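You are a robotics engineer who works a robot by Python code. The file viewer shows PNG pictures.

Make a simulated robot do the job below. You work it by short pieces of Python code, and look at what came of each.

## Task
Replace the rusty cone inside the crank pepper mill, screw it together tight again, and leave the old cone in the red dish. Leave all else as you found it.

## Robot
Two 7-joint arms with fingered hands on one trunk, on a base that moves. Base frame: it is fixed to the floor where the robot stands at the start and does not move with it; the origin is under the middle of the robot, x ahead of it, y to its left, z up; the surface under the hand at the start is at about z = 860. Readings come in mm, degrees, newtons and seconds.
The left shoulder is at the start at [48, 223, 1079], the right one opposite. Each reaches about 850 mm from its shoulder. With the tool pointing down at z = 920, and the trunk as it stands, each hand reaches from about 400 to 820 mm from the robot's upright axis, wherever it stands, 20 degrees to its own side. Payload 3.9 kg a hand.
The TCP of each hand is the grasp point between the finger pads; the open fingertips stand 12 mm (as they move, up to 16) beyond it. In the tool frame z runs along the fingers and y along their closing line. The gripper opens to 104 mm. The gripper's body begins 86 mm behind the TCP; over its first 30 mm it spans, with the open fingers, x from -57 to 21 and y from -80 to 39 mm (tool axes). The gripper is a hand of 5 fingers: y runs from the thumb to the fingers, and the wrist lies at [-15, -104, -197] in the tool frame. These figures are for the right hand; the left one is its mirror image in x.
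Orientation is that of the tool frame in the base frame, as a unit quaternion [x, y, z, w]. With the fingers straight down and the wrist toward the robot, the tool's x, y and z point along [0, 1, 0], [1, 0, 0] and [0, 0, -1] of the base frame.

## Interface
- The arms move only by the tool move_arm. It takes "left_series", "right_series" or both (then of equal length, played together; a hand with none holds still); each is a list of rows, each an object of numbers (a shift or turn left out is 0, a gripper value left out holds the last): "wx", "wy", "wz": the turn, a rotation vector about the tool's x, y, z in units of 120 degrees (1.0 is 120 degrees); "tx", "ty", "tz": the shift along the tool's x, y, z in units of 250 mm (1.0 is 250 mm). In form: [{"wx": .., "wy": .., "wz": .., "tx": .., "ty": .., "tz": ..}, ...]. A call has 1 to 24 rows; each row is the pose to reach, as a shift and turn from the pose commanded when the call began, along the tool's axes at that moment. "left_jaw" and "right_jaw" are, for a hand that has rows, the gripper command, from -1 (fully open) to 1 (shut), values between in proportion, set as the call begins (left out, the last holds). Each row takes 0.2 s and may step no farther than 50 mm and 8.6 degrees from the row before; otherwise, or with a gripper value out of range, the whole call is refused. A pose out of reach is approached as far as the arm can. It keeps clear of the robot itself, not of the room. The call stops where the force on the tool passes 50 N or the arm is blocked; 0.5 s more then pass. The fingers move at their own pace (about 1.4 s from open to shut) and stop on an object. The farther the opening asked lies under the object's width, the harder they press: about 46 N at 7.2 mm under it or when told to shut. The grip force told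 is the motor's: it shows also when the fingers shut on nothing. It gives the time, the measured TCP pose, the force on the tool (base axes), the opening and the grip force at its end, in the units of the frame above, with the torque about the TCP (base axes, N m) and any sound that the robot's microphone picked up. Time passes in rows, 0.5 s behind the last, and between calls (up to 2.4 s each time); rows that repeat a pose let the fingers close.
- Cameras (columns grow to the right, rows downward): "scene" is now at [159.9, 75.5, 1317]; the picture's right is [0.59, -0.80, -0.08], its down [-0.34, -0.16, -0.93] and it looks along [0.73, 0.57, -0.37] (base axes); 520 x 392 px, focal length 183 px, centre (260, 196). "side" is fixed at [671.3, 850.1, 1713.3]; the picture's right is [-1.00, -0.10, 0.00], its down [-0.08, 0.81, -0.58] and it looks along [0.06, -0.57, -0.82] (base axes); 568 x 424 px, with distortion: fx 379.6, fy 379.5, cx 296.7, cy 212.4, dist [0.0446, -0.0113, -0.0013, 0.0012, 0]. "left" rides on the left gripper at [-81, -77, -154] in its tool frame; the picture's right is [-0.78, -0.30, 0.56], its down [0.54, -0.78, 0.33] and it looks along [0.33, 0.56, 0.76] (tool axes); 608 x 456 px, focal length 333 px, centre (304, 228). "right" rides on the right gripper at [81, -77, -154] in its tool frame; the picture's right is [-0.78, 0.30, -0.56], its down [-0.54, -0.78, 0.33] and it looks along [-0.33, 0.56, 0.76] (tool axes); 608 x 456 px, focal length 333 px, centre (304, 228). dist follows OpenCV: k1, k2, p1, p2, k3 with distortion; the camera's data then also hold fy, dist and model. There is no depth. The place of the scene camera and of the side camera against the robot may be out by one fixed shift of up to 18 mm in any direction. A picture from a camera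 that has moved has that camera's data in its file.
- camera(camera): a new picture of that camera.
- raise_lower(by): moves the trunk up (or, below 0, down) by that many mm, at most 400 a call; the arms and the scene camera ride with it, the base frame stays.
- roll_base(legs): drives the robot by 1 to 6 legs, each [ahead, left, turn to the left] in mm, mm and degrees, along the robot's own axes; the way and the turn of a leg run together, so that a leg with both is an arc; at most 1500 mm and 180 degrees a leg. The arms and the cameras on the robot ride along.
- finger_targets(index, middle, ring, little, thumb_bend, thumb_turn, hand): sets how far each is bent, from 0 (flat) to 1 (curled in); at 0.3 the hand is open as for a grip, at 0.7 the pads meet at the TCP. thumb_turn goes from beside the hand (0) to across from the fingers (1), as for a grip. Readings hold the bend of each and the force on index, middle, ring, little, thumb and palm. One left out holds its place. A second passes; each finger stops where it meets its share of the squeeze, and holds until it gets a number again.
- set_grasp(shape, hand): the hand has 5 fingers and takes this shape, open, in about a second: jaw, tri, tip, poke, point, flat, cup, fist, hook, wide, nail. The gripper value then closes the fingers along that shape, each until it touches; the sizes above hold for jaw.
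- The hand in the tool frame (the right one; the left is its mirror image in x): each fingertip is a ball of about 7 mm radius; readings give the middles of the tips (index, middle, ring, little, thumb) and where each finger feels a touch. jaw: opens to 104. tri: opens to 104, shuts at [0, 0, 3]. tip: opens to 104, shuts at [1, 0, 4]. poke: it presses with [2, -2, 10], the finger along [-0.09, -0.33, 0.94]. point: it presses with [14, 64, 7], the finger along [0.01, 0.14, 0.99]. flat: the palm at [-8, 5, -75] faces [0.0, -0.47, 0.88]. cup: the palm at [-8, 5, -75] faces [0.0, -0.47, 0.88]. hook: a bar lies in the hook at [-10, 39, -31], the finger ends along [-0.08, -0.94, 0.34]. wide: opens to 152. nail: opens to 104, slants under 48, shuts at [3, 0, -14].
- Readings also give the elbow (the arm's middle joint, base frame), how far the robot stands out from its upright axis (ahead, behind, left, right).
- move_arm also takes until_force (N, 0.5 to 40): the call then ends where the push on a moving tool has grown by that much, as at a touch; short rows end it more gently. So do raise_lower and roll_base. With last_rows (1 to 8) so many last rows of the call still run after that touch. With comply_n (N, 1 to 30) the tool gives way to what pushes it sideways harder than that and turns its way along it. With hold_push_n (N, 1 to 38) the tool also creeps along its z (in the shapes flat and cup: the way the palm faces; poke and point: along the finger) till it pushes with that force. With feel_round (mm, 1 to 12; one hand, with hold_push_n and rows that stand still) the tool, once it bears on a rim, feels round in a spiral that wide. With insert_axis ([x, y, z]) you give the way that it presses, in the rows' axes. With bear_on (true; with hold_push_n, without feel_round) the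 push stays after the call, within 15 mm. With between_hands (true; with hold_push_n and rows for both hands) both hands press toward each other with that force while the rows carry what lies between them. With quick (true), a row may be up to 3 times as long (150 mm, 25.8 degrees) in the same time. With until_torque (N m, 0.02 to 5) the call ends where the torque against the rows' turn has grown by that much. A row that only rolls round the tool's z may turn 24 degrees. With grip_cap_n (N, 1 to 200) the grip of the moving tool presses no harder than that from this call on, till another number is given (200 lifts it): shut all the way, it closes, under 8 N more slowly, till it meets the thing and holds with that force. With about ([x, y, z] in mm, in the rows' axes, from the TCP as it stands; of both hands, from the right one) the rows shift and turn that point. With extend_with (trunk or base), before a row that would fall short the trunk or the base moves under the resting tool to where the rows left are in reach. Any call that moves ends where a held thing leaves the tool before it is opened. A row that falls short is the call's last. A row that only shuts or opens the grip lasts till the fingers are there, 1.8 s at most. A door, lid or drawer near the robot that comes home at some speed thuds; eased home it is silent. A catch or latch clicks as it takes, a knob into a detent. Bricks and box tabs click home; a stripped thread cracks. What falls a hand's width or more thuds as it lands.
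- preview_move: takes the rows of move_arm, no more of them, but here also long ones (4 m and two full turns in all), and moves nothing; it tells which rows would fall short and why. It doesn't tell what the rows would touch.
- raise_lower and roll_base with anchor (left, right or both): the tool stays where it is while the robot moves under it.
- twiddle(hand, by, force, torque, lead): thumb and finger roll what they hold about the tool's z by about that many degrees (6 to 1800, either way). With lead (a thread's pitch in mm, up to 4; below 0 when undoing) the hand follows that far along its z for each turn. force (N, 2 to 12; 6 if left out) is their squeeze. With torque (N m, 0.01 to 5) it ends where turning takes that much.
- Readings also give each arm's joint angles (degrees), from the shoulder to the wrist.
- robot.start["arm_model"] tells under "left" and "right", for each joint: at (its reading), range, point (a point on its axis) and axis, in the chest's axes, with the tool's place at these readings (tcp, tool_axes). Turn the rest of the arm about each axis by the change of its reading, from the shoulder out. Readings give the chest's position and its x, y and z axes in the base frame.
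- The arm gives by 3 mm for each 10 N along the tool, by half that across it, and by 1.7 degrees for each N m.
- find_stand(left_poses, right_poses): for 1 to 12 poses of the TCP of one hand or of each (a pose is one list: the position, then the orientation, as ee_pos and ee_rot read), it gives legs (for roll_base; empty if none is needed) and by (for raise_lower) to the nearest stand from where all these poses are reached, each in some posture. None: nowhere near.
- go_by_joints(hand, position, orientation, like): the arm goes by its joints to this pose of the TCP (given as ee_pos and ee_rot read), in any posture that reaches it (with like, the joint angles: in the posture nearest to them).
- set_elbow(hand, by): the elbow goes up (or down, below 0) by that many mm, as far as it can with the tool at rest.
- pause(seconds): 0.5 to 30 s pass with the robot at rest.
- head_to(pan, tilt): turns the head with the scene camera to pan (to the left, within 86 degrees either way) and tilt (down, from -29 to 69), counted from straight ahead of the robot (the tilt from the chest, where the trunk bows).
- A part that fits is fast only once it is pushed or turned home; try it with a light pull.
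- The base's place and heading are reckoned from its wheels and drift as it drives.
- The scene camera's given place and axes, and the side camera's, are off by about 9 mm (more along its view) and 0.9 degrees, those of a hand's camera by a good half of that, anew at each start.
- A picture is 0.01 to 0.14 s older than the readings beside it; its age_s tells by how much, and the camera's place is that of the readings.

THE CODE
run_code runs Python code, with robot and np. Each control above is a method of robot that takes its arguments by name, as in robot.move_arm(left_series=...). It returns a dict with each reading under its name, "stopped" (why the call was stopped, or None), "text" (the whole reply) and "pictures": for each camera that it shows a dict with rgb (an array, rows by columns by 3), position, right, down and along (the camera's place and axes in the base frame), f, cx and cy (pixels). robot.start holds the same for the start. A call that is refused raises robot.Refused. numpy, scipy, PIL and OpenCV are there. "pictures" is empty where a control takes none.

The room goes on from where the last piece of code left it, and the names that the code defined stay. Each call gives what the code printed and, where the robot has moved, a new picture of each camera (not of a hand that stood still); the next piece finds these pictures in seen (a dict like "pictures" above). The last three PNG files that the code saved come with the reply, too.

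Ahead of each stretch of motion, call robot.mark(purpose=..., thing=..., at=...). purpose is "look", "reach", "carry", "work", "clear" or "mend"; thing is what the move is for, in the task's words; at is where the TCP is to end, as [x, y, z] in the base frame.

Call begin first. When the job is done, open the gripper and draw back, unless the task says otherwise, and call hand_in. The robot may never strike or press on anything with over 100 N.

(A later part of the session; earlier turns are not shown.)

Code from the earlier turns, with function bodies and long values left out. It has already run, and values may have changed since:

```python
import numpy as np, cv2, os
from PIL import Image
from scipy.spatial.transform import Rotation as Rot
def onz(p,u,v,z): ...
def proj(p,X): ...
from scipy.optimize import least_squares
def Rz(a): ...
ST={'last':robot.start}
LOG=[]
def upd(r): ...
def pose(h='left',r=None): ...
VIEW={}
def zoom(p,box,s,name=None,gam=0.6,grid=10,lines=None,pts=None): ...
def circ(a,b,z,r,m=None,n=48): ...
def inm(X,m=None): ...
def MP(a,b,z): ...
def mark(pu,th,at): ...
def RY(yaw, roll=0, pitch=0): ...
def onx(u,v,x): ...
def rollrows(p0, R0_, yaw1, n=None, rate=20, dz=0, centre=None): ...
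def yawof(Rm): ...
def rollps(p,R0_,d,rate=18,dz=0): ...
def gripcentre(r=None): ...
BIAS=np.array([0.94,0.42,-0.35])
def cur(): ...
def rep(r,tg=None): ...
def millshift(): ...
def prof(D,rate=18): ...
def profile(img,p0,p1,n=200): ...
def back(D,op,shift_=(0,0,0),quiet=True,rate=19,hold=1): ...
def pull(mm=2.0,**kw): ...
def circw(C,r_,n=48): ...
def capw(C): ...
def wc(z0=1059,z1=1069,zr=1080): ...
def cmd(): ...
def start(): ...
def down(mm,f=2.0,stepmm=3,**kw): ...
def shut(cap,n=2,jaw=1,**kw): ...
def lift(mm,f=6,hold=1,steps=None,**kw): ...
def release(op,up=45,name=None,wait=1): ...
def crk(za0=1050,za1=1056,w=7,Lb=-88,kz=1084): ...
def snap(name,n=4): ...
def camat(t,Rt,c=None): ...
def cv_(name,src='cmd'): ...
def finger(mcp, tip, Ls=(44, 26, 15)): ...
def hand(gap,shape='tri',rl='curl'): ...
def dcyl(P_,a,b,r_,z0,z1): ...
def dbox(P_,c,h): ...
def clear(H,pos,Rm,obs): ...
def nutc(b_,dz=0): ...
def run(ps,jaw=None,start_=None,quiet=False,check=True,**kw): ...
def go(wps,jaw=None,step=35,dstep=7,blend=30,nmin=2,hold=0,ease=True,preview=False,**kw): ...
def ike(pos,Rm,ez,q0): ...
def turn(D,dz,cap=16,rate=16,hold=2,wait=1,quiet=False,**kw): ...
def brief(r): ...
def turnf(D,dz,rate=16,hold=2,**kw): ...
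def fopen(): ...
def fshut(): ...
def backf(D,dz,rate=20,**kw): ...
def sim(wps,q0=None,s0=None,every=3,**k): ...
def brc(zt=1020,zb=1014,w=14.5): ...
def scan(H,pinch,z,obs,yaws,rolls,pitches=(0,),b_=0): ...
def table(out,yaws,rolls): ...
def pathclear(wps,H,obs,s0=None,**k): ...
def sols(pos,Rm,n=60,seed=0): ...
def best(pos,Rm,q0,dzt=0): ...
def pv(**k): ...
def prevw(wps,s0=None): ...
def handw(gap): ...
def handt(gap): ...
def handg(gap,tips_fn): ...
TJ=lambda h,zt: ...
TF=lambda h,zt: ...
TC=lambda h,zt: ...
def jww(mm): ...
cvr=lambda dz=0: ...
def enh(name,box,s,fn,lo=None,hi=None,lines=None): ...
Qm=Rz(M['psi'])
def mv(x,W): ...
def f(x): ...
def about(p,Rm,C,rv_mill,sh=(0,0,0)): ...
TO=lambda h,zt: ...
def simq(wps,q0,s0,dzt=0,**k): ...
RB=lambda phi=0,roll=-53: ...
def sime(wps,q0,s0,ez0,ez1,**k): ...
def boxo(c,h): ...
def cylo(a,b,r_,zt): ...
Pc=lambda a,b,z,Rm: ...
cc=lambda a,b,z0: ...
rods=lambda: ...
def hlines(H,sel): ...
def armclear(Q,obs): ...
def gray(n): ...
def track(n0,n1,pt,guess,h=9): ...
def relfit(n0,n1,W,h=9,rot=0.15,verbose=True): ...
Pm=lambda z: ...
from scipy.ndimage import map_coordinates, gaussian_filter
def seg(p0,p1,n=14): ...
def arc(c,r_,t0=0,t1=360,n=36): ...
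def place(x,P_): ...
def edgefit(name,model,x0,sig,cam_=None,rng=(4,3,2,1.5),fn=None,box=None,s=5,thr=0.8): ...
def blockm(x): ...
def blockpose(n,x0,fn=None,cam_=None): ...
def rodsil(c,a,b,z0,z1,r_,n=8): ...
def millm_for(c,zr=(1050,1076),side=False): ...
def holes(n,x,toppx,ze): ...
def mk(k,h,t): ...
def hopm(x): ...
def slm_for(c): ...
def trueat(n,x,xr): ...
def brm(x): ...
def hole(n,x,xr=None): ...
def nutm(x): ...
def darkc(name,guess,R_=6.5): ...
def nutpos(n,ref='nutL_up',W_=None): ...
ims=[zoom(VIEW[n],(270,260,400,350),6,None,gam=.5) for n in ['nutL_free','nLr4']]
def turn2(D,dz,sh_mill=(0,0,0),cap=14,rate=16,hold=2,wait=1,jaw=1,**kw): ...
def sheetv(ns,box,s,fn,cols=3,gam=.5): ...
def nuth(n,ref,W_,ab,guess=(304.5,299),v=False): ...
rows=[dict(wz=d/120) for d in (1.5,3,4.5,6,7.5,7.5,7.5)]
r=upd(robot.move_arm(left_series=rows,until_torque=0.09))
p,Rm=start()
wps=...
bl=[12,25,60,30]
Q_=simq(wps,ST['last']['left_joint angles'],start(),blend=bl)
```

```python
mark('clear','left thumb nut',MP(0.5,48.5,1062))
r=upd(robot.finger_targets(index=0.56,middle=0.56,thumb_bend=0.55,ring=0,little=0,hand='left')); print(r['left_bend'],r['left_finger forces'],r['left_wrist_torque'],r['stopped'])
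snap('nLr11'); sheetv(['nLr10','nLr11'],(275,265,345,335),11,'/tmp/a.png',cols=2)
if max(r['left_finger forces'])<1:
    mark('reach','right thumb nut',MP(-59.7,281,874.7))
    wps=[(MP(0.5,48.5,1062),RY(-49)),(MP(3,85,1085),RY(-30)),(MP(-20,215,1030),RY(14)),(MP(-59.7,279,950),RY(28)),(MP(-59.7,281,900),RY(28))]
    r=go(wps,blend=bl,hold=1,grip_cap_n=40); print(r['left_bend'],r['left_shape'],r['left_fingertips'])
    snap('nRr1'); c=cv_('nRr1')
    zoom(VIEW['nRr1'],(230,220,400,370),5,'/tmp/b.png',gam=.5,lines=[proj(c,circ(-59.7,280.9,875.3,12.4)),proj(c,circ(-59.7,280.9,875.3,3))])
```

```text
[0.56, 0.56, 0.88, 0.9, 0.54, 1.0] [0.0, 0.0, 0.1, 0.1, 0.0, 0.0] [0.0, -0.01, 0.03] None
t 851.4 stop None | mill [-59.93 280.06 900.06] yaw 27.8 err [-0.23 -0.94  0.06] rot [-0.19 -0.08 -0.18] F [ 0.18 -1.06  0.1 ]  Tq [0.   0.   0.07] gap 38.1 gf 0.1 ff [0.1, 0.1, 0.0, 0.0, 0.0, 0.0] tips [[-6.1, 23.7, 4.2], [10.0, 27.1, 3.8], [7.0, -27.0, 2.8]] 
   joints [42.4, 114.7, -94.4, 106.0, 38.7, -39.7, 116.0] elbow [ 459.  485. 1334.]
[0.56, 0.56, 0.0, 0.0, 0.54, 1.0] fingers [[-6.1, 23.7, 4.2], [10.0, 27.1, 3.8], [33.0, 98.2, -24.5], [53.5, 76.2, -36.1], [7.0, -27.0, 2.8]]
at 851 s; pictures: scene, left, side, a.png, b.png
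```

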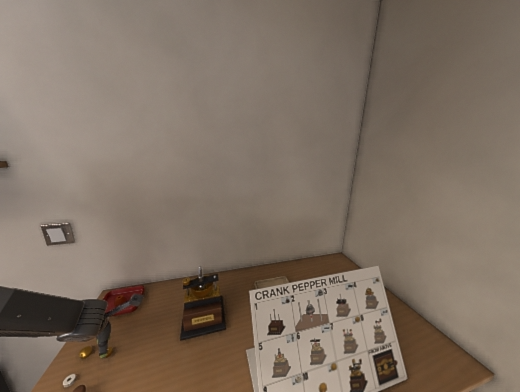

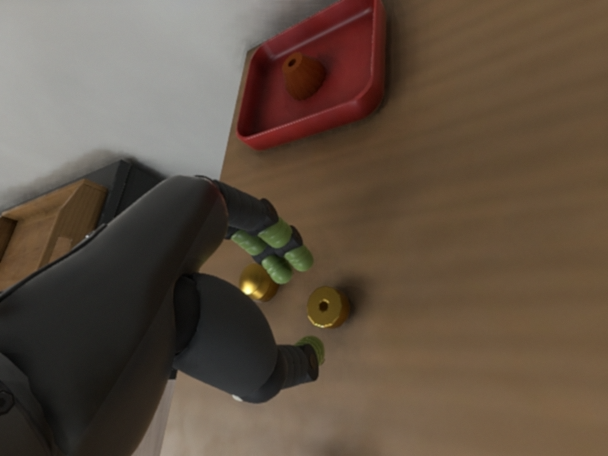

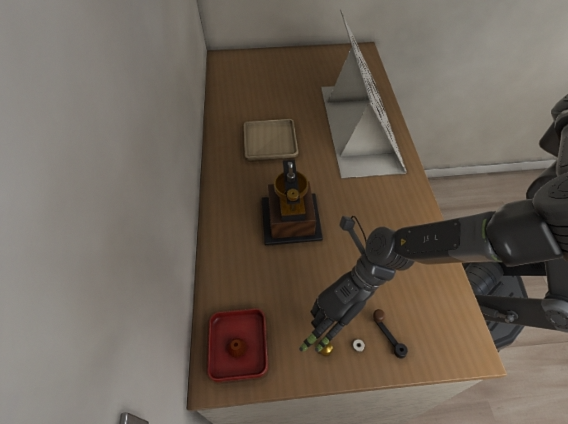

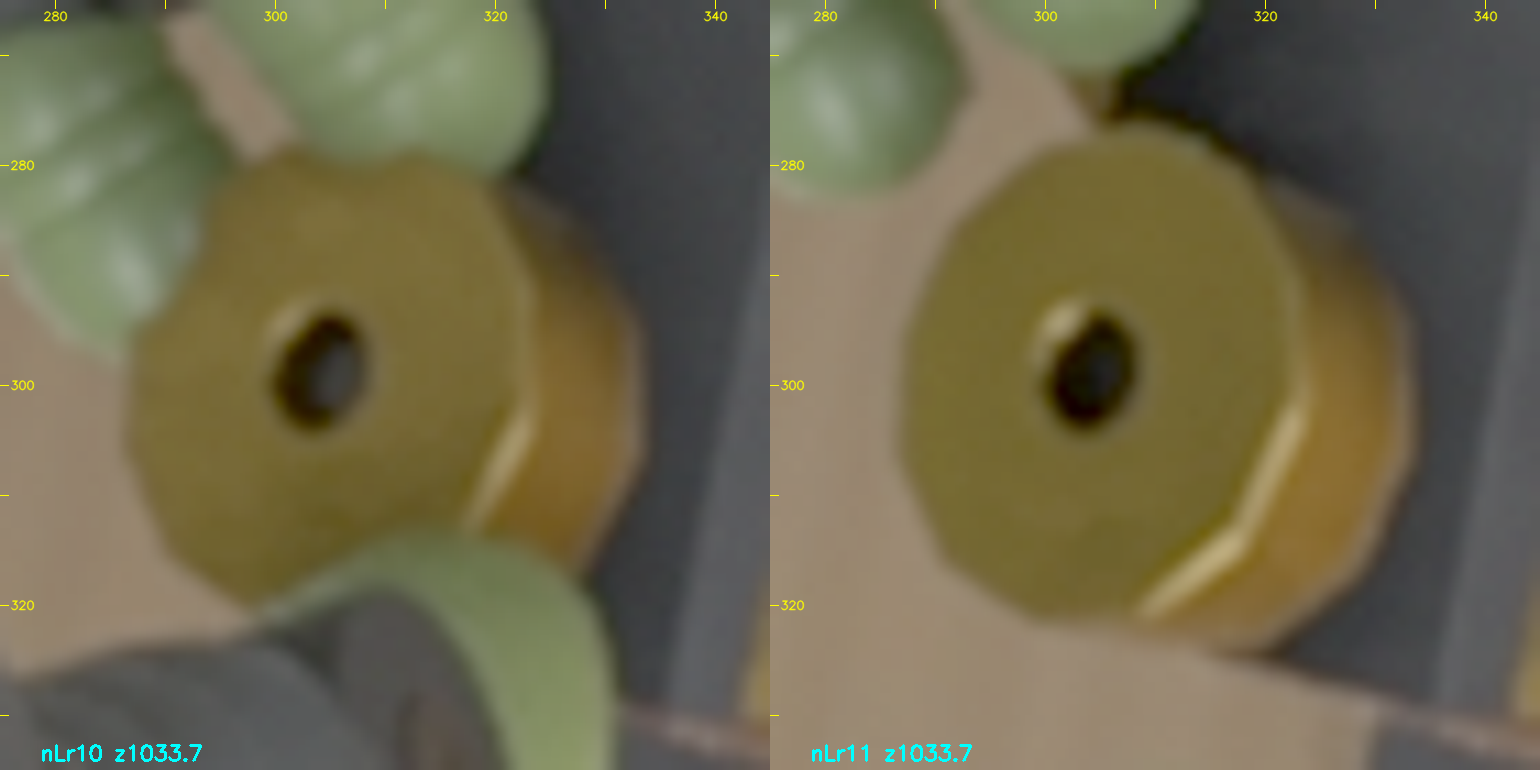

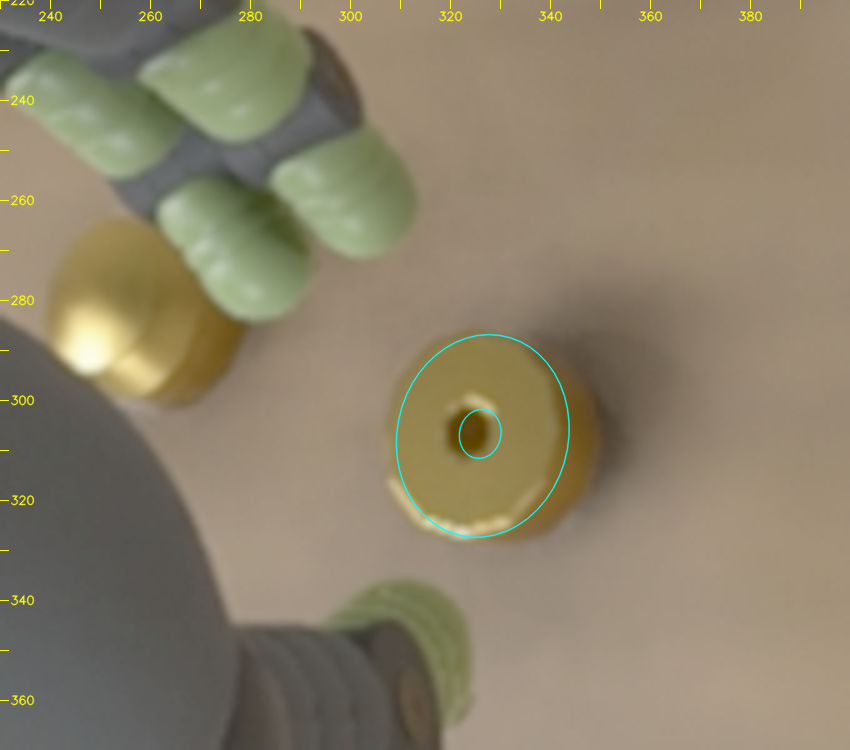

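```python
for r_ in LOG:
    if 'left_joint angles' not in r_: continue
    t_=r_['time']
    if r_['left_shape']=='fingers' and (t_<350 or 420<t_<470):
        pp,RR=pose('left',r_); m=inm(pp+BIAS)
        print(t_,m.round(1),round(yawof(RR),1),'gf',r_['left_grasp_force'],r_['left_bend'],[r_['left_fingertips'][i] for i in (0,1,4)],r_.get('left_touch'),gripcentre(r_)[0].round(1))
sheetv(['nutR4','nutR_free','nutR_p','nutR_up','nutR_down','nR0'],(250,240,400,370),4,'/tmp/a.png')
```

```text
327.7 [  -0.9  -48.  1092.4] -19.9 gf 0.0 [0.56, 0.56, 0.85, 0.86, 0.55, 1.0] [[-8.7, 24.6, 3.7], [8.5, 25.3, 4.0], [-0.3, -26.0, 2.6]] None [0.9 0.2]
328.2 [  -0.9  -48.  1092.4] -19.9 gf 0.0 [0.56, 0.56, 0.8, 0.82, 0.55, 1.0] [[-8.7, 24.6, 3.7], [8.5, 25.3, 4.0], [-0.3, -26.0, 2.6]] None [0.9 0.2]
334.2 [  -0.9  -48.  1092.2] -19.9 gf 0.1 [0.56, 0.56, 0.13, 0.13, 0.52, 1.0] [[-8.7, 24.6, 3.7], [8.5, 25.3, 4.0], [-0.3, -26.0, 2.6]] None [0.9 0.2]
336.9 [  -0.2  -48.3 1033. ] -54.1 gf 0.1 [0.56, 0.56, 0.03, 0.06, 0.55, 1.0] [[-8.7, 24.6, 3.7], [8.5, 25.3, 4.0], [-0.3, -26.0, 2.6]] None [0.9 0.2]
338.2 [  -1.4  -46.4 1035.2] -54.2 gf 6.4 [0.6, 0.63, 0.03, 0.06, 0.66, 1.0] [[-7.0, 17.1, 5.5], [10.1, 13.8, 5.5], [-1.1, -17.3, 5.0]] [[-4.5, 12.9, 4.2], [7.5, 10.1, 6.3], None, None, [-1.1, -11.4, 3.7]] [-1.4  0.4]
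341.4 [  -0.8  -48.  1037.1] 39.7 gf 6.2 [0.6, 0.62, 0.03, 0.06, 0.66, 1.0] [[-6.8, 17.5, 5.9], [11.1, 14.7, 7.0], [-0.3, -17.3, 3.9]] [[-3.4, 12.8, 6.0], [8.0, 10.1, 6.8], None, None, [-0.8, -11.6, 4.4]] [-0.3  0.7]
343.1 [  -0.   -48.1 1036.9] 39.7 gf 0.0 [0.56, 0.56, 0.03, 0.06, 0.52, 1.0] [[-6.3, 24.8, 4.1], [11.4, 24.8, 3.7], [-0.1, -27.3, 3.7]] None [ 2.6 -0.6]
345.8 [   0.8  -47.2 1034.4] -54.0 gf 0.0 [0.56, 0.56, 0.03, 0.06, 0.52, 1.0] [[-6.3, 24.8, 4.1], [11.4, 24.8, 3.7], [-0.1, -27.3, 3.7]] None [ 2.6 -0.6]
347.1 [   0.4  -45.8 1034. ] -54.0 gf 8.0 [0.59, 0.62, 0.03, 0.06, 0.68, 1.0] [[-7.0, 18.9, 6.0], [10.7, 14.8, 5.7], [-2.2, -15.7, 5.0]] [[-4.7, 14.2, 5.5], [7.8, 11.8, 6.3], None, None, [-1.4, -10.9, 5.4]] [-1.6  2. ]
349.1 [  -2.2  -48.  1035.6] 40.0 gf 6.2 [0.59, 0.63, 0.03, 0.06, 0.68, 1.0] [[-6.9, 18.0, 5.2], [11.1, 13.8, 5.8], [-1.5, -17.0, 4.9]] [[-4.7, 13.2, 6.9], [8.0, 10.3, 6.1], None, None, [0.2, -12.2, 4.5]] [-1.4  0.9]
420.1 [  -1.1  -47.7 1037.4] -53.8 gf 0.1 [0.56, 0.56, 0.0, 0.01, 0.54, 1.0] [[-6.6, 25.1, 3.7], [10.7, 24.8, 4.3], [0.6, -27.8, 3.3]] None [ 1.6 -0.7]
421.3 [   0.4  -47.1 1038.4] -54.0 gf 9.4 [0.59, 0.63, 0.0, 0.01, 0.67, 1.0] [[-6.9, 18.5, 7.1], [10.6, 13.1, 7.1], [-2.2, -16.3, 4.8]] [[-6.4, 13.1, 6.8], [7.1, 9.6, 5.5], None, None, [-2.5, -11.4, 6.2]] [-2.6  1.4]
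423.2 [  -1.1  -47.3 1039. ] 40.1 gf 9.8 [0.6, 0.64, 0.0, 0.01, 0.67, 1.0] [[-7.0, 15.6, 5.9], [11.7, 12.5, 6.5], [-1.9, -19.5, 5.4]] [[-5.7, 12.3, 6.1], [8.9, 9.1, 5.8], None, None, [-2.0, -13.1, 4.5]] [-0.2 -1.3]
424.5 [   0.5  -48.6 1040.8] 39.7 gf 0.0 [0.56, 0.56, 0.0, 0.01, 0.56, 1.0] [[-5.6, 24.6, 4.8], [11.3, 26.3, 3.9], [-0.3, -28.4, 2.5]] None [ 5.5 -1.1]
426.9 [  -0.2  -47.6 1037.2] -53.9 gf 0.1 [0.55, 0.56, 0.0, 0.01, 0.54, 1.0] [[-5.6, 24.6, 4.8], [11.3, 26.3, 3.9], [-0.3, -28.4, 2.5]] None [ 5.5 -1.1]
428.2 [   3.   -47.7 1038.4] -53.9 gf 11.6 [0.61, 0.66, 0.0, 0.01, 0.41, 0.99] [[-6.6, 16.6, 5.7], [11.0, 11.0, 5.5], [-2.4, -17.7, 5.2]] [[-6.4, 11.4, 6.1], [6.6, 7.6, 4.6], None, None, [-4.5, -13.2, 5.0]] [-2.3 -0.3]
430.1 [  -0.3  -46.3 1039.4] 39.7 gf 11.1 [0.61, 0.66, 0.0, 0.01, 0.67, 1.0] [[-6.6, 16.6, 5.7], [12.0, 10.8, 5.7], [-2.7, -17.6, 5.0]] [[-5.9, 12.6, 6.9], [8.5, 8.3, 5.2], None, None, [-3.6, -12.5, 5.5]] [-1.6 -0.2]
432.0 [   1.   -48.6 1040.2] 40.1 gf 0.0 [0.56, 0.56, 0.0, 0.01, 0.53, 0.99] [[-6.1, 25.3, 3.7], [10.9, 24.2, 4.0], [-0.9, -28.3, 3.1]] None [ 0.7 -1.1]
433.9 [  -0.1  -46.9 1037.4] -54.1 gf 0.1 [0.56, 0.56, 0.0, 0.01, 0.53, 1.0] [[-6.1, 25.3, 3.7], [10.9, 24.2, 4.0], [-0.9, -28.3, 3.1]] None [ 0.7 -1.1]
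435.2 [   2.2  -48.3 1037.6] -53.9 gf 8.7 [0.6, 0.66, 0.0, 0.01, 0.41, 1.0] [[-6.8, 16.5, 6.2], [10.6, 10.6, 5.4], [-1.8, -19.1, 4.4]] [[-5.8, 11.3, 5.6], [7.6, 8.3, 5.3], None, None, [-1.7, -14.0, 5.4]] [-3.1 -1.1]
437.2 [   1.6  -45.3 1039.4] 40.1 gf 7.7 [0.61, 0.67, 0.0, 0.01, 0.65, 1.0] [[-6.7, 14.8, 6.5], [11.0, 9.7, 5.3], [-1.6, -19.3, 4.4]] [[-5.5, 10.3, 6.0], [7.0, 6.9, 4.5], None, None, [-2.4, -14.7, 3.2]] [-1.9 -1.9]
438.4 [  -0.4  -47.9 1041.4] 40.0 gf 0.0 [0.56, 0.56, 0.0, 0.01, 0.55, 1.0] [[-6.5, 25.2, 4.5], [11.9, 25.2, 4.5], [0.6, -28.2, 3.1]] None [ 2.7 -0.7]
441.0 [   0.9  -46.7 1036.6] -54.1 gf 0.0 [0.56, 0.56, 0.0, 0.01, 0.55, 1.0] [[-6.5, 25.2, 4.5], [11.9, 25.2, 4.5], [0.8, -27.1, 2.7]] None [ 2.7 -0.2]
442.3 [   0.8  -47.5 1038.2] -54.1 gf 8.0 [0.6, 0.65, 0.0, 0.01, 0.4, 1.0] [[-8.3, 17.8, 6.2], [10.6, 12.4, 5.6], [-3.0, -17.8, 4.0]] [[-5.9, 11.9, 5.7], [7.0, 8.6, 5.4], None, None, [-3.2, -13.5, 5.3]] [-3.1  0.4]
444.3 [   0.2  -46.8 1039. ] 40.2 gf 7.4 [0.61, 0.66, 0.0, 0.01, 0.67, 1.0] [[-8.1, 16.0, 5.5], [12.7, 11.5, 5.1], [0.6, -18.8, 4.5]] [[-6.8, 10.8, 6.0], [8.1, 8.4, 5.6], None, None, [-0.9, -14.6, 5.1]] [-0.8 -0.7]
446.4 [   0.7  -48.  1043. ] 40.0 gf 0.1 [0.56, 0.56, 0.0, 0.01, 0.54, 1.0] [[-6.3, 24.8, 4.8], [11.7, 24.8, 5.0], [0.1, -28.0, 3.2]] None [ 2.7 -0.9]
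448.8 [   0.1  -47.8 1036.9] -53.9 gf 0.1 [0.56, 0.56, 0.0, 0.01, 0.54, 1.0] [[-6.3, 24.8, 4.8], [11.7, 24.8, 5.0], [0.1, -28.0, 3.2]] None [ 2.7 -0.9]
450.1 [   1.5  -46.2 1037.6] -54.0 gf 9.7 [0.6, 0.65, 0.0, 0.01, 0.66, 1.0] [[-6.9, 15.4, 5.9], [10.8, 11.4, 5.9], [-1.3, -18.4, 4.7]] [[-6.5, 11.4, 6.2], [7.6, 8.1, 6.1], None, None, [-2.3, -14.4, 4.4]] [-1.3 -1. ]
452.0 [  -0.6  -47.4 1041. ] 39.9 gf 9.7 [0.6, 0.66, 0.0, 0.01, 0.66, 1.0] [[-6.9, 15.4, 5.9], [10.4, 10.5, 5.2], [-1.3, -18.4, 4.7]] [[-5.8, 11.0, 6.0], [7.1, 7.6, 6.7], None, None, [-2.4, -14.2, 4.9]] [-2.3 -1.2]
453.8 [  -0.9  -49.1 1058.6] 39.7 gf 8.7 [0.6, 0.66, 0.0, 0.01, 0.66, 0.99] [[-6.9, 15.4, 5.9], [10.6, 10.0, 4.6], [-3.3, -19.2, 5.2]] [[-5.4, 11.1, 6.8], [7.0, 6.4, 5.5], None, None, [-3.6, -14.4, 4.5]] [-2.6 -1.6]
457.7 [-58.3 284.  883.8] 28.3 gf 8.3 [0.6, 0.67, 0.0, 0.01, 0.66, 0.99] [[-6.9, 15.4, 5.9], [10.6, 10.0, 4.6], [-3.3, -19.2, 5.2]] [[-5.6, 10.6, 5.8], [7.6, 6.6, 4.4], None, None, [-3.0, -13.6, 5.5]] [-2.6 -1.6]
459.5 [-59.1 282.8 873.6] 28.3 gf 8.2 [0.61, 0.67, 0.0, 0.01, 0.66, 0.99] [[-6.6, 14.5, 5.8], [10.6, 10.0, 4.6], [-3.3, -19.2, 5.2]] [[-6.7, 10.6, 5.4], [6.9, 7.9, 5.3], None, None, [-3.4, -14.3, 4.6]] [-1.7 -2. ]
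460.8 [-59.3 282.7 873.8] 28.3 gf 0.1 [0.56, 0.56, 0.0, 0.01, 0.55, 1.0] [[-6.4, 24.5, 4.2], [10.9, 25.1, 4.3], [0.4, -27.7, 3.1]] None [ 3.1 -0.8]
462.0 [-59.5 282.2 920.6] 28.3 gf 0.1 [0.56, 0.56, 0.0, 0.01, 0.54, 1.0] [[-6.4, 24.5, 4.2], [10.9, 25.1, 4.3], [0.4, -27.7, 3.1]] None [ 3.1 -0.8]
at 851 s; pictures: a.png
```

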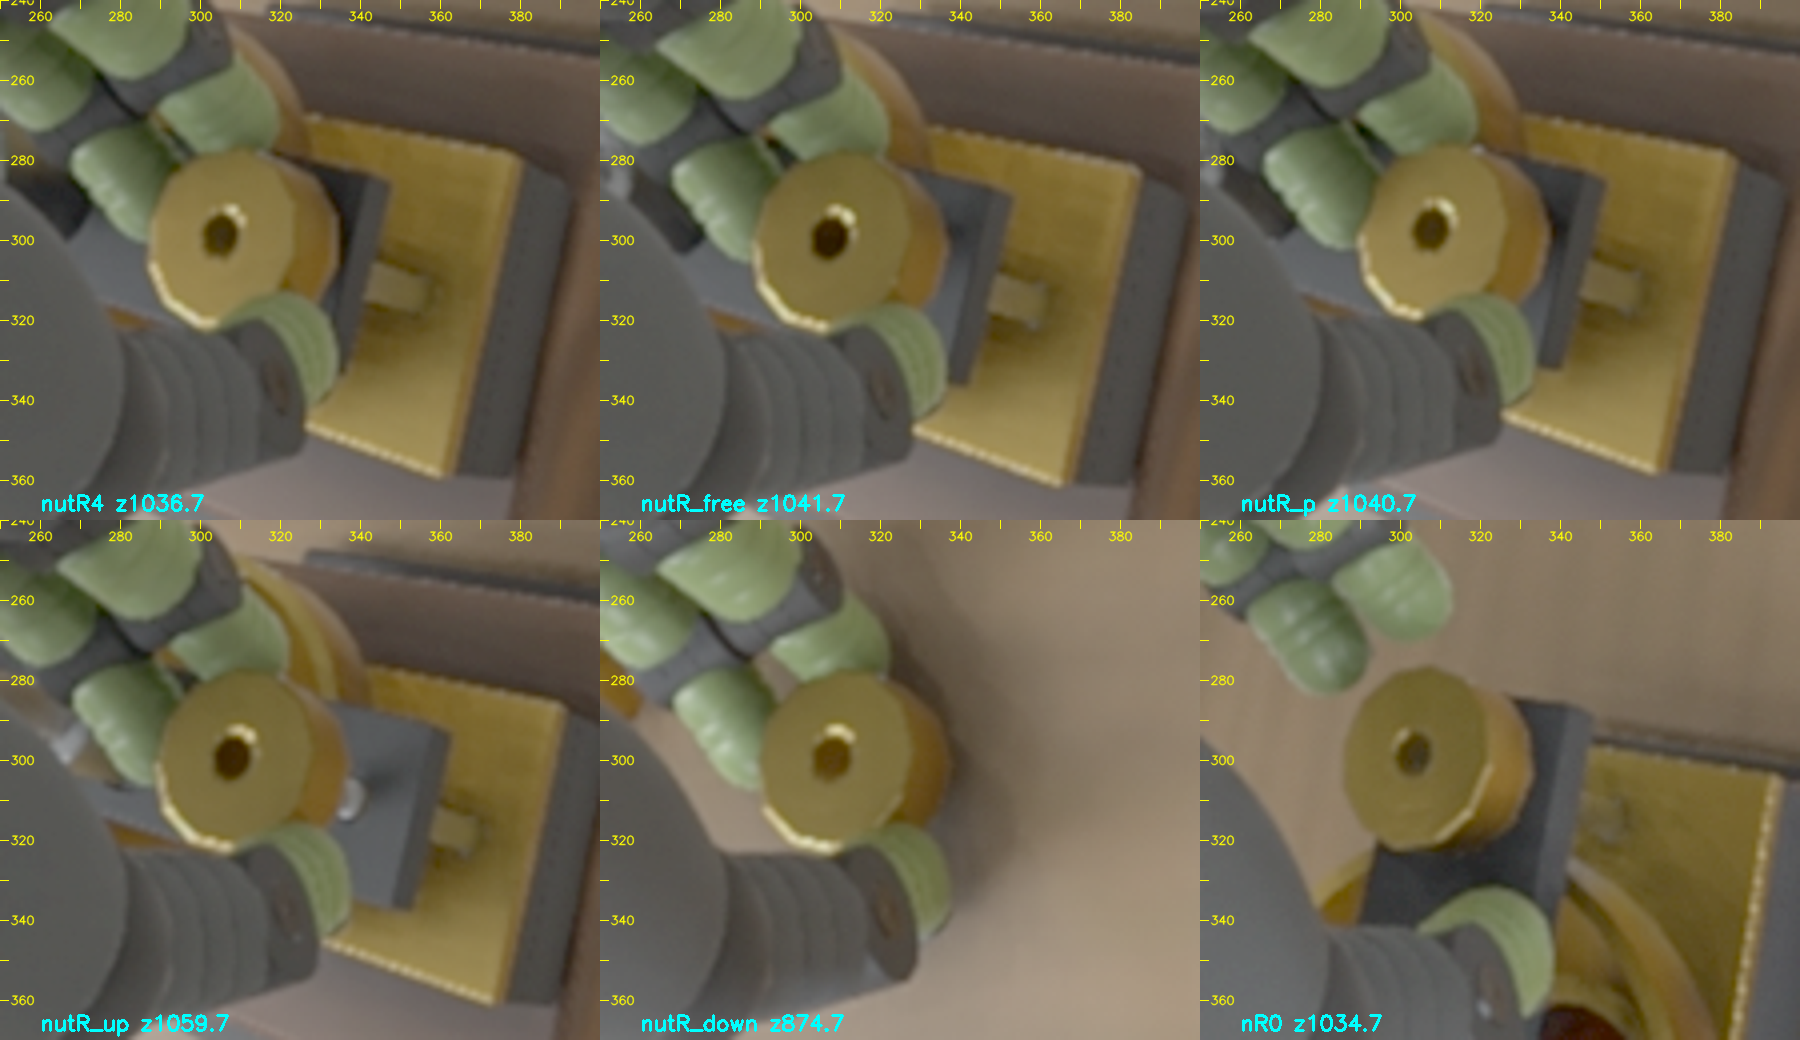

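```python
r=go([(MP(-59.2,280.9,875.5),RY(28))],step=8,hold=1,until_force=4,grip_cap_n=34)
r=upd(robot.finger_targets(index=0.69,middle=0.69,thumb_bend=0.67,thumb_turn=0.99,hand='left')); rep(r); print(r['left_bend'],gripcentre())
snap('nRr2'); sheetv(['nutR_down','nRr2'],(260,250,360,350),7,'/tmp/a.png',cols=2)
```

```text
t 853.0 stop None | mill [-58.7  280.27 874.87] yaw 27.8 err [ 0.5  -0.63 -0.63] rot [-0.13 -0.09 -0.21] F [-0.13  0.34  0.3 ]  Tq [-0.02  0.01  0.02] gap 38.1 gf 0.2 ff [0.0, 0.0, 0.1, 0.0, 0.0, 0.0] tips [[-6.1, 23.7, 4.2], [10.0, 27.1, 3.8], [7.0, -27.0, 2.8]] 
   joints [43.2, 111.2, -97.9, 103.3, 34.9, -38.7, 120.0] elbow [ 470.  478. 1316.]
t 854.2 stop None | mill [-59.34 281.39 876.34] yaw 27.9 F [-0.74  0.36  1.8 ] Fm [-0.28  0.04  1.7 ] Tq [-0.03 -0.01 -0.02] gap 19.3 gf 17.9 ff [9.8, 8.9, 0.1, 0.1, 16.7, 0.0] tips [[-6.6, 17.2, 6.8], [9.3, 9.7, 4.8], [-5.5, -17.3, 5.6]] [[-6.5, 12.7, 6.7], [6.4, 7.2, 5.4], None, None, [-4.7, -11.7, 5.0]]
[0.59, 0.67, 0.0, 0.0, 0.41, 0.99] (array([-5.  , -0.02]), np.float64(17.290577589872303))
at 854 s; pictures: scene, left, side, a.png
```

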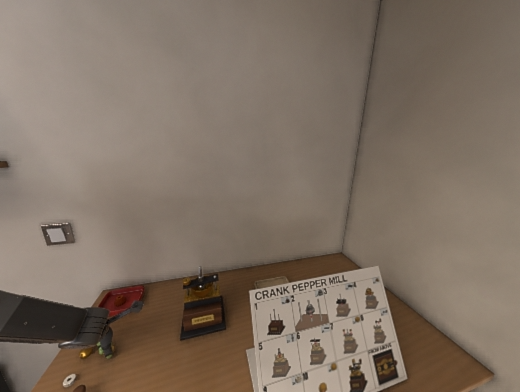

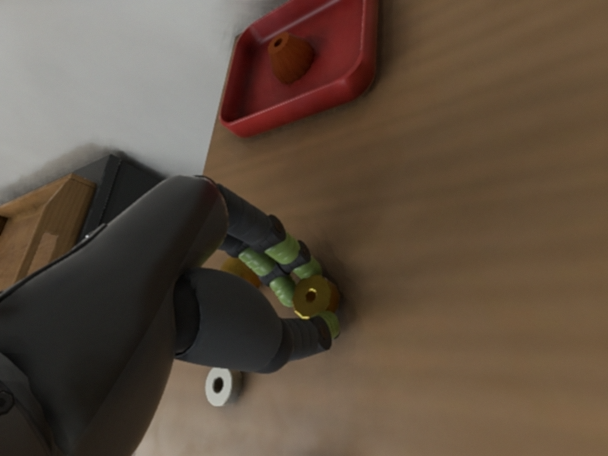

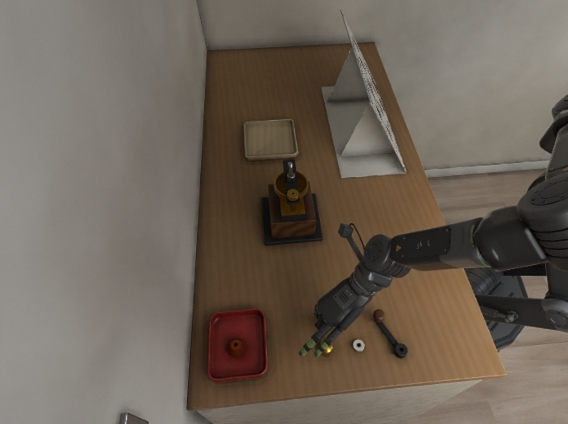

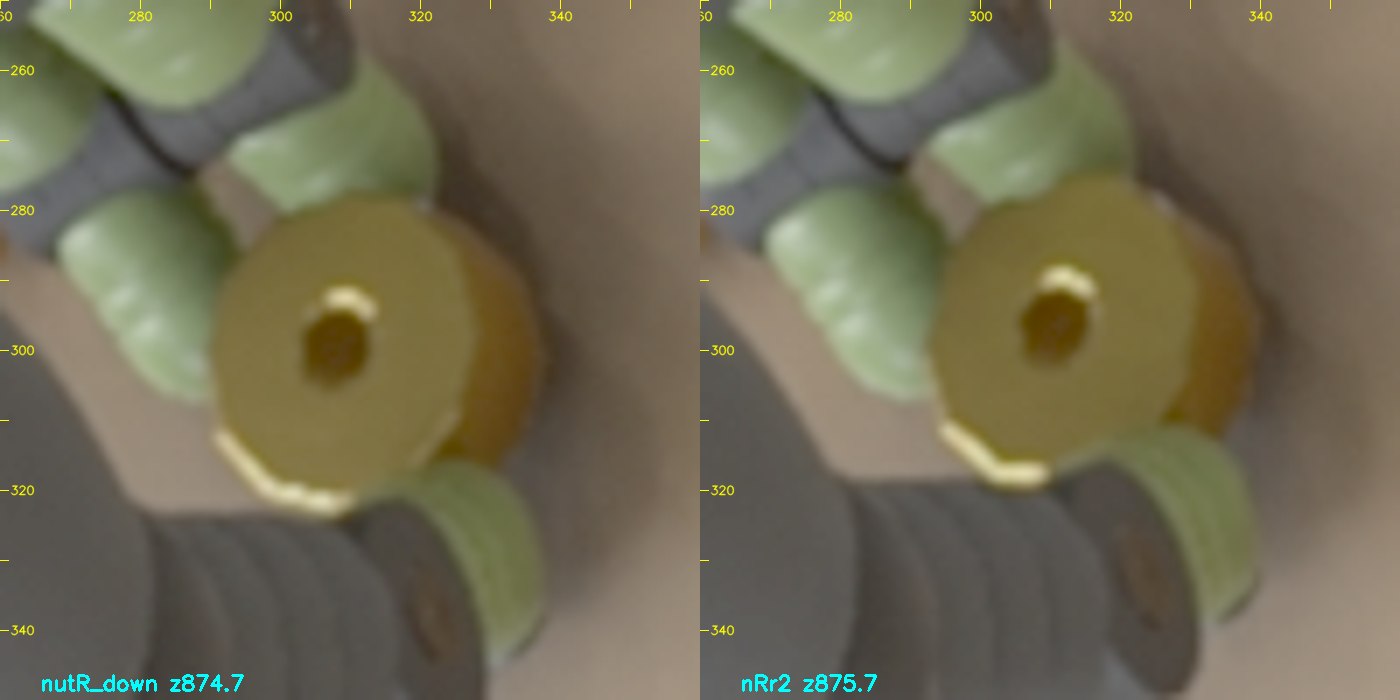

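```python
def inhand(n,dz=-0.5,guess=(308,298)):
    uvh=darkc(n,guess); t,Rr=VIEW[n]['cmd']; X=onz(cv_(n),*uvh,t[2]+dz); return (Rr.T@(X-t)).round(2),uvh.round(2)
print(inhand('nRr2',-0.7,(310.5,297)),inhand('nutR_down',0.3),inhand('nutR_up',0.3),inhand('nLr2',0.3,(304,299)))
p,Rm=start(); off=inhand('nRr2',-0.7,(310.5,297))[0]*[1,1,0]
tg=MP(0,-47.9,1058)-RY(40)@off; print(inm(tg))
wps=[(p+[0,0,55],Rm),(MP(-35,190,1050),RY(30)),(MP(-12,50,1118),RY(34)),(tg+[0,0,56],RY(40)),(tg,RY(40))]
bl=[25,60,40,22]
Hf=hand(18,rl='flat'); Hn=np.vstack([Hf,[[off[0],off[1],8,14,4]]])
_=pathclear(wps,Hn,['rod','rodR','sleeve','bowl','box','dish','capP','knob','sheet'],blend=bl)
Q_=simq(wps,ST['last']['left_joint angles'],start(),blend=bl); print(Q_[::2,:11].round(0))
go(wps,blend=bl,preview=True)
```

```text
(array([-4.15, -0.04,  0.7 ]), array([310.51, 296.9 ])) (array([-2.47, -1.34, -0.3 ]), array([307.91, 300.03])) (array([-2.47, -1.24, -0.3 ]), array([307.85, 299.87])) (array([ 0.09,  0.09, -0.3 ]), array([303.61, 299.87]))
[  -2.64  -44.7  1058.  ]
min clear ((6.5, 'rodR', 'thumb'), array([  -3.,  -45., 1058.]))
[[  42.  113.  -96.  104.   38.  -39.  117.    0.  465.  483. 1325.]
 [  40.  119.  -86.  109.   49.  -43.  107.    0.  445.  487. 1355.]
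 [  39.  120.  -73.  111.   58.  -53.  101.    0.  442.  484. 1365.]
 [  39.  118.  -60.  111.   64.  -65.   97.    0.  453.  479. 1361.]
 [  37.  110.  -45.  109.   66.  -80.   96.    0.  485.  463. 1333.]
 [  39.   93.  -30.  104.   57. -102.   93.    0.  531.  427. 1261.]
 [  64.   76.  -47.   96.   47. -115.   92.    0.  568.  357. 1219.]
 [  77.   69.  -64.   89.   47. -114.  100.    0.  583.  311. 1223.]
 [  73.   69.  -65.   90.   48. -110.  103.    0.  581.  316. 1214.]]
17 every row is in reach
at 854 s; pictures: scene, side
```

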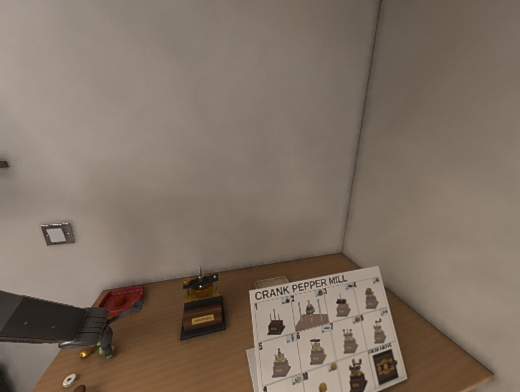

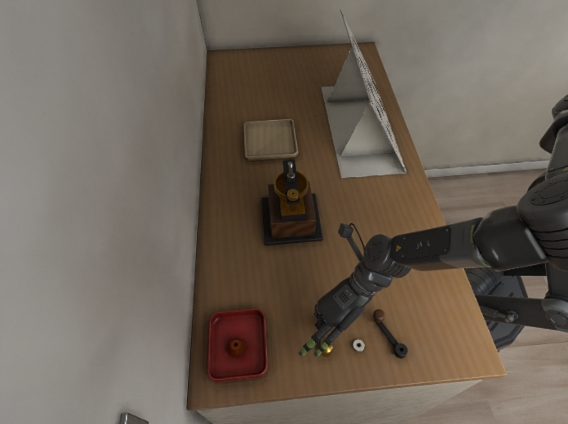

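```python
wps=[(p+[0,0,55],Rm),(MP(-35,190,1050),RY(24)),(MP(-12,50,1116),RY(20)),(tg+[0,0,54],RY(24)),(tg+[0,0,14],RY(39)),(tg,RY(40))]
bl=[25,60,40,22,6]
_=pathclear(wps,Hn,['rod','sleeve','bowl','box','dish','capP','knob','sheet'],blend=bl)
Q_=simq(wps,ST['last']['left_joint angles'],start(),blend=bl); print(Q_[-8:,:11].round(0))
assert Q_[:,5].min()>-113
mark('carry','right thumb nut',MP(-2.6,-44.7,1038))
r=go(wps,blend=bl,hold=2,grip_cap_n=28); snap('nRr3'); print(inhand('nRr3',-0.7,(310.5,297)))
ims=[]
for n in ['nutR_up','nRr3']:
    c=cv_(n); ims.append(zoom(VIEW[n],(250,240,420,380),5,None,gam=.5,lines=[proj(c,circ(0,-47.9,1029,3)),proj(c,circ(0,-47.9,1019.5,3)),proj(c,circ(0,-47.9,969,3))]))
Image.fromarray(np.hstack(ims)).save('/tmp/a.png')
```

```text
min clear ((10.1, 'rod', 'middle'), array([  -3.,  -45., 1058.]))
[[  33.  101.  -31.  106.   63.  -86.   85.    0.  512.  444. 1301.]
 [  39.   89.  -26.  104.   55.  -99.   81.    0.  539.  416. 1245.]
 [  47.   78.  -28.  100.   46. -108.   79.    0.  559.  376. 1207.]
 [  54.   70.  -32.   97.   40. -112.   78.    0.  572.  337. 1188.]
 [  55.   66.  -34.   94.   36. -115.   82.    0.  576.  314. 1178.]
 [  59.   66.  -42.   92.   39. -115.   91.    0.  578.  311. 1185.]
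 [  61.   66.  -46.   90.   40. -115.   97.    0.  579.  308. 1186.]
 [  60.   66.  -47.   90.   40. -114.   98.    0.  579.  308. 1183.]]
Traceback (most recent call last):
  File "code217", line 5, in <module>
    assert Q_[:,5].min()>-113
           ^^^^^^^^^^^^^^^^^^
AssertionError
at 854 s; pictures: scene, side
```

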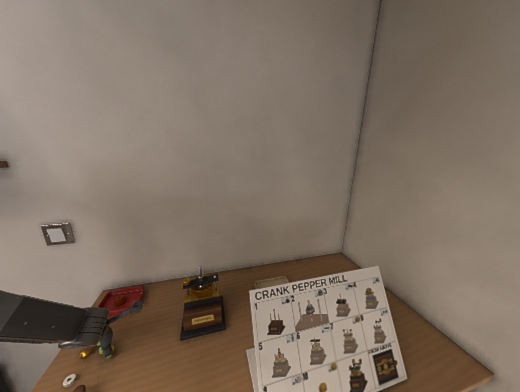

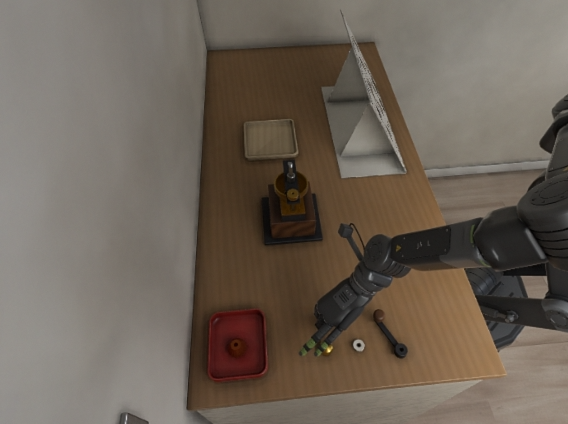

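```python
tg=MP(0,-47.9,1058)-RY(28)@off; print(inm(tg))
wps=[(p+[0,0,55],Rm),(MP(-35,190,1050),RY(20)),(MP(-12,50,1116),RY(14)),(tg+[0,0,54],RY(16)),(tg+[0,0,12],RY(27)),(tg,RY(28))]
bl=[25,60,40,22,6]
_=pathclear(wps,Hn,['rod','sleeve','bowl','box','dish','capP','knob','sheet'],blend=bl)
Q_=simq(wps,ST['last']['left_joint angles'],start(),blend=bl); print(Q_[-8:,:11].round(0))
assert Q_[:,5].min()>-113
mark('carry','right thumb nut',tg-[0,0,20])
r=go(wps,blend=bl,hold=2,grip_cap_n=28); snap('nRr3'); print(inhand('nRr3',-0.7,(310.5,297)))
ims=[]
for n in ['nutR_up','nRr3']:
    c=cv_(n); ims.append(zoom(VIEW[n],(250,240,420,380),5,None,gam=.5,lines=[proj(c,circ(0,-47.9,1029,3)),proj(c,circ(0,-47.9,1019.5,3)),proj(c,circ(0,-47.9,969,3))]))
Image.fromarray(np.hstack(ims)).save('/tmp/a.png')
```

```text
[  -1.91  -44.22 1058.  ]
min clear ((12.6, 'rod', 'thumb'), array([  -7.,    4., 1114.]))
[[  33.  111.  -39.  109.   68.  -72.   83.    0.  486.  458. 1341.]
 [  30.  104.  -30.  106.   65.  -81.   81.    0.  508.  445. 1314.]
 [  36.   90.  -24.  104.   56.  -94.   77.    0.  536.  419. 1251.]
 [  45.   79.  -26.  101.   48. -103.   74.    0.  557.  379. 1207.]
 [  51.   71.  -29.   98.   41. -107.   73.    0.  569.  342. 1186.]
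 [  51.   68.  -31.   96.   38. -110.   79.    0.  572.  327. 1175.]
 [  49.   66.  -32.   95.   36. -111.   84.    0.  571.  322. 1166.]
 [  48.   66.  -32.   94.   36. -110.   85.    0.  570.  323. 1163.]]
t 858.9 stop None | mill [  -0.11  -45.16 1055.93] yaw 27.8 err [ 1.8  -0.94 -2.07] rot [-0.04  0.06 -0.17] F [ 0.77  0.24 -0.3 ] Fm [-0.05 -0.32 -0.55] Tq [-0.02  0.   -0.01] gap 20.2 gf 7.9 ff [4.1, 4.5, 0.0, 0.0, 7.6, 0.1] tips [[-6.6, 11.9, 5.3], [11.3, 7.1, 4.5], [-0.9, -22.5, 4.4]] [[-5.8, 7.7, 5.5], [7.3, 3.7, 3.6], None, None, [-1.4, -17.0, 4.1]]
   joints [42.9, 62.5, -23.4, 95.0, 30.2, -112.7, 81.4] elbow [ 566.  315. 1141.]
(array([-2.36, -4.42,  0.7 ]), array([310.39, 305.38]))
at 859 s; pictures: scene, left, side, a.png
```

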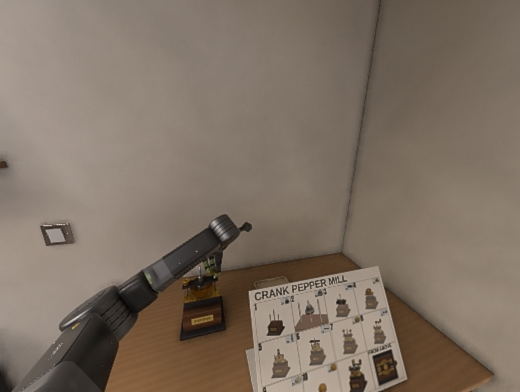

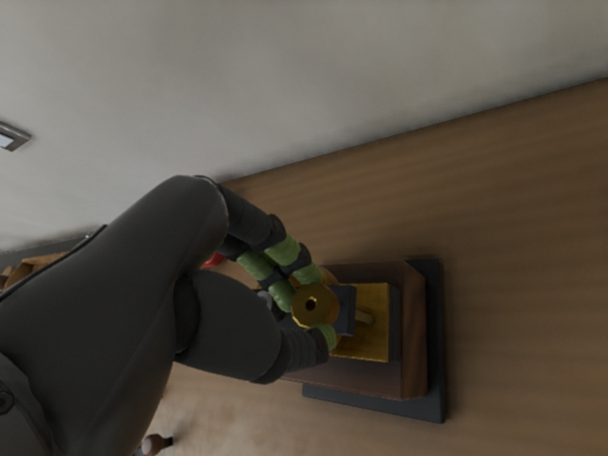

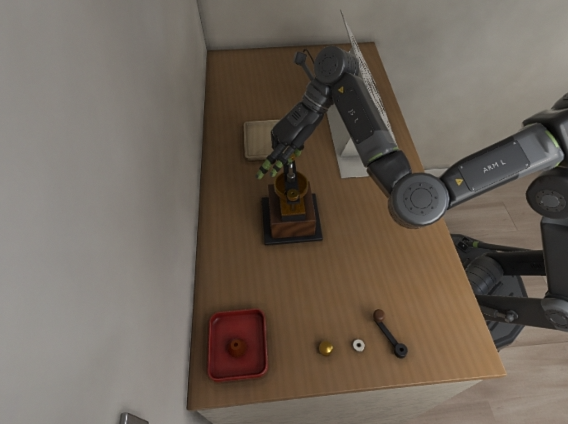

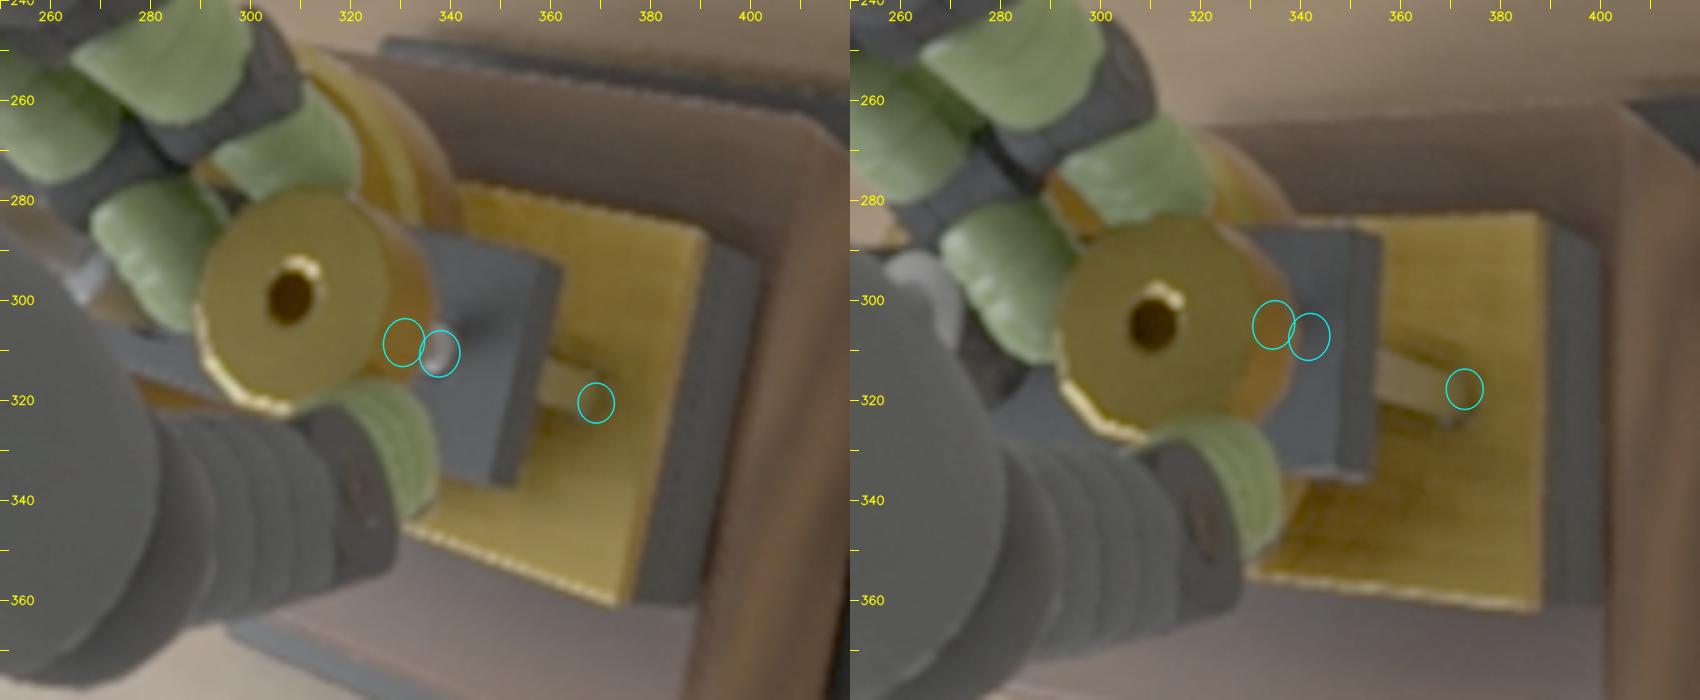

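```python
def trackw(n0,n1,X,h=8,c1=None,rng=5):
    c0=cv_(n0); c1=c1 or cv_(n1); X=np.array(X)
    P4=np.array([X,X+[5,0,0],X+[0,5,0]]); a=proj(c0,P4); b=proj(c1,P4)
    A=np.linalg.solve((b[1:]-b[0]),(a[1:]-a[0]))  # d1 @ A = d0
    gx,gy=np.meshgrid(np.arange(-h,h+1.),np.arange(-h,h+1.)); D=np.stack([gx,gy],-1)
    G0=gaussian_filter(gray(n0).astype(float),.6);G1=gaussian_filter(gray(n1).astype(float),.6)
    S0=a[0]+D@A-0.5; T_=map_coordinates(G0,[S0[...,1],S0[...,0]],order=1,mode='nearest'); T_=T_-T_.mean(); T_/=np.linalg.norm(T_)
    def f(x):
        S=x+D-0.5; P_=map_coordinates(G1,[S[...,1],S[...,0]],order=1,mode='nearest'); P_=P_-P_.mean(); return (P_/np.linalg.norm(P_)-T_).ravel()
    bst=min(((np.sum(f(b[0]+[i,j])**2),i,j) for i in range(-rng,rng+1) for j in range(-rng,rng+1)))
    s=least_squares(f,b[0]+bst[1:],jac=lambda x:np.stack([(f(x+[.3,0])-f(x-[.3,0]))/.6,(f(x+[0,.3])-f(x-[0,.3]))/.6],1)); return s.x,1-s.cost
def relfit2(n0,n1,W,h=8,rot=0.2,verbose=True,rng=5,minncc=0.75):
    W=np.array(W); ms=[trackw(n0,n1,X,h,rng=rng) for X in W]; ok=np.array([m[1]>minncc for m in ms]); m=np.array([x[0] for x in ms])[ok]; t1,R1=VIEW[n1]['cmd']
    def f(x): return np.r_[((proj(camat(t1+Qm@x[:3],Rot.from_rotvec(np.radians(Qm@x[3:])).as_matrix()@R1),W[ok])-m)/.25).ravel(),x[3:]/rot]
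    s=least_squares(f,np.zeros(6),loss='soft_l1')
    if verbose: print('ncc',[round(float(x[1]),2) for x in ms]); print('res',(s.fun[:-3]*.25).round(1))
    print(n1,'true vs cmd (rel',n0,')',s.x.round(2),'sd',np.sqrt(np.diag(np.linalg.inv(s.jac.T@s.jac))).round(2)); return s.x
def ctrue(n,xr):
    t1,R1=VIEW[n]['cmd']; return camat(t1+Qm@xr[:3],Rot.from_rotvec(np.radians(Qm@xr[3:])).as_matrix()@R1)
c=cv_('nutR_up')
WR=[onz(c,u,v,z) for u,v,z in [(390,286,969),(376,361,969),(369,320,969),(411,263,940),(326,247,866),(296,366,861)]]
ims=[zoom(VIEW[n],(230,200,480,456),3.5,None,gam=.6,pts=proj(cv_(n),np.array(WR))) for n in ['nutR_up','nRr3']]
Image.fromarray(np.hstack(ims)).save('/tmp/a.png'); print([inm(w).round(1) for w in WR])
```

```text
[array([ 29.5, -58.1, 969. ]), array([-26.5, -60.2, 969. ]), array([  0.4, -47.6, 969. ]), array([ 56.1, -59.8, 940. ]), array([ 75.5,  79.6, 866. ]), array([-73.9,  79.3, 861. ])]
at 859 s; pictures: a.png
```

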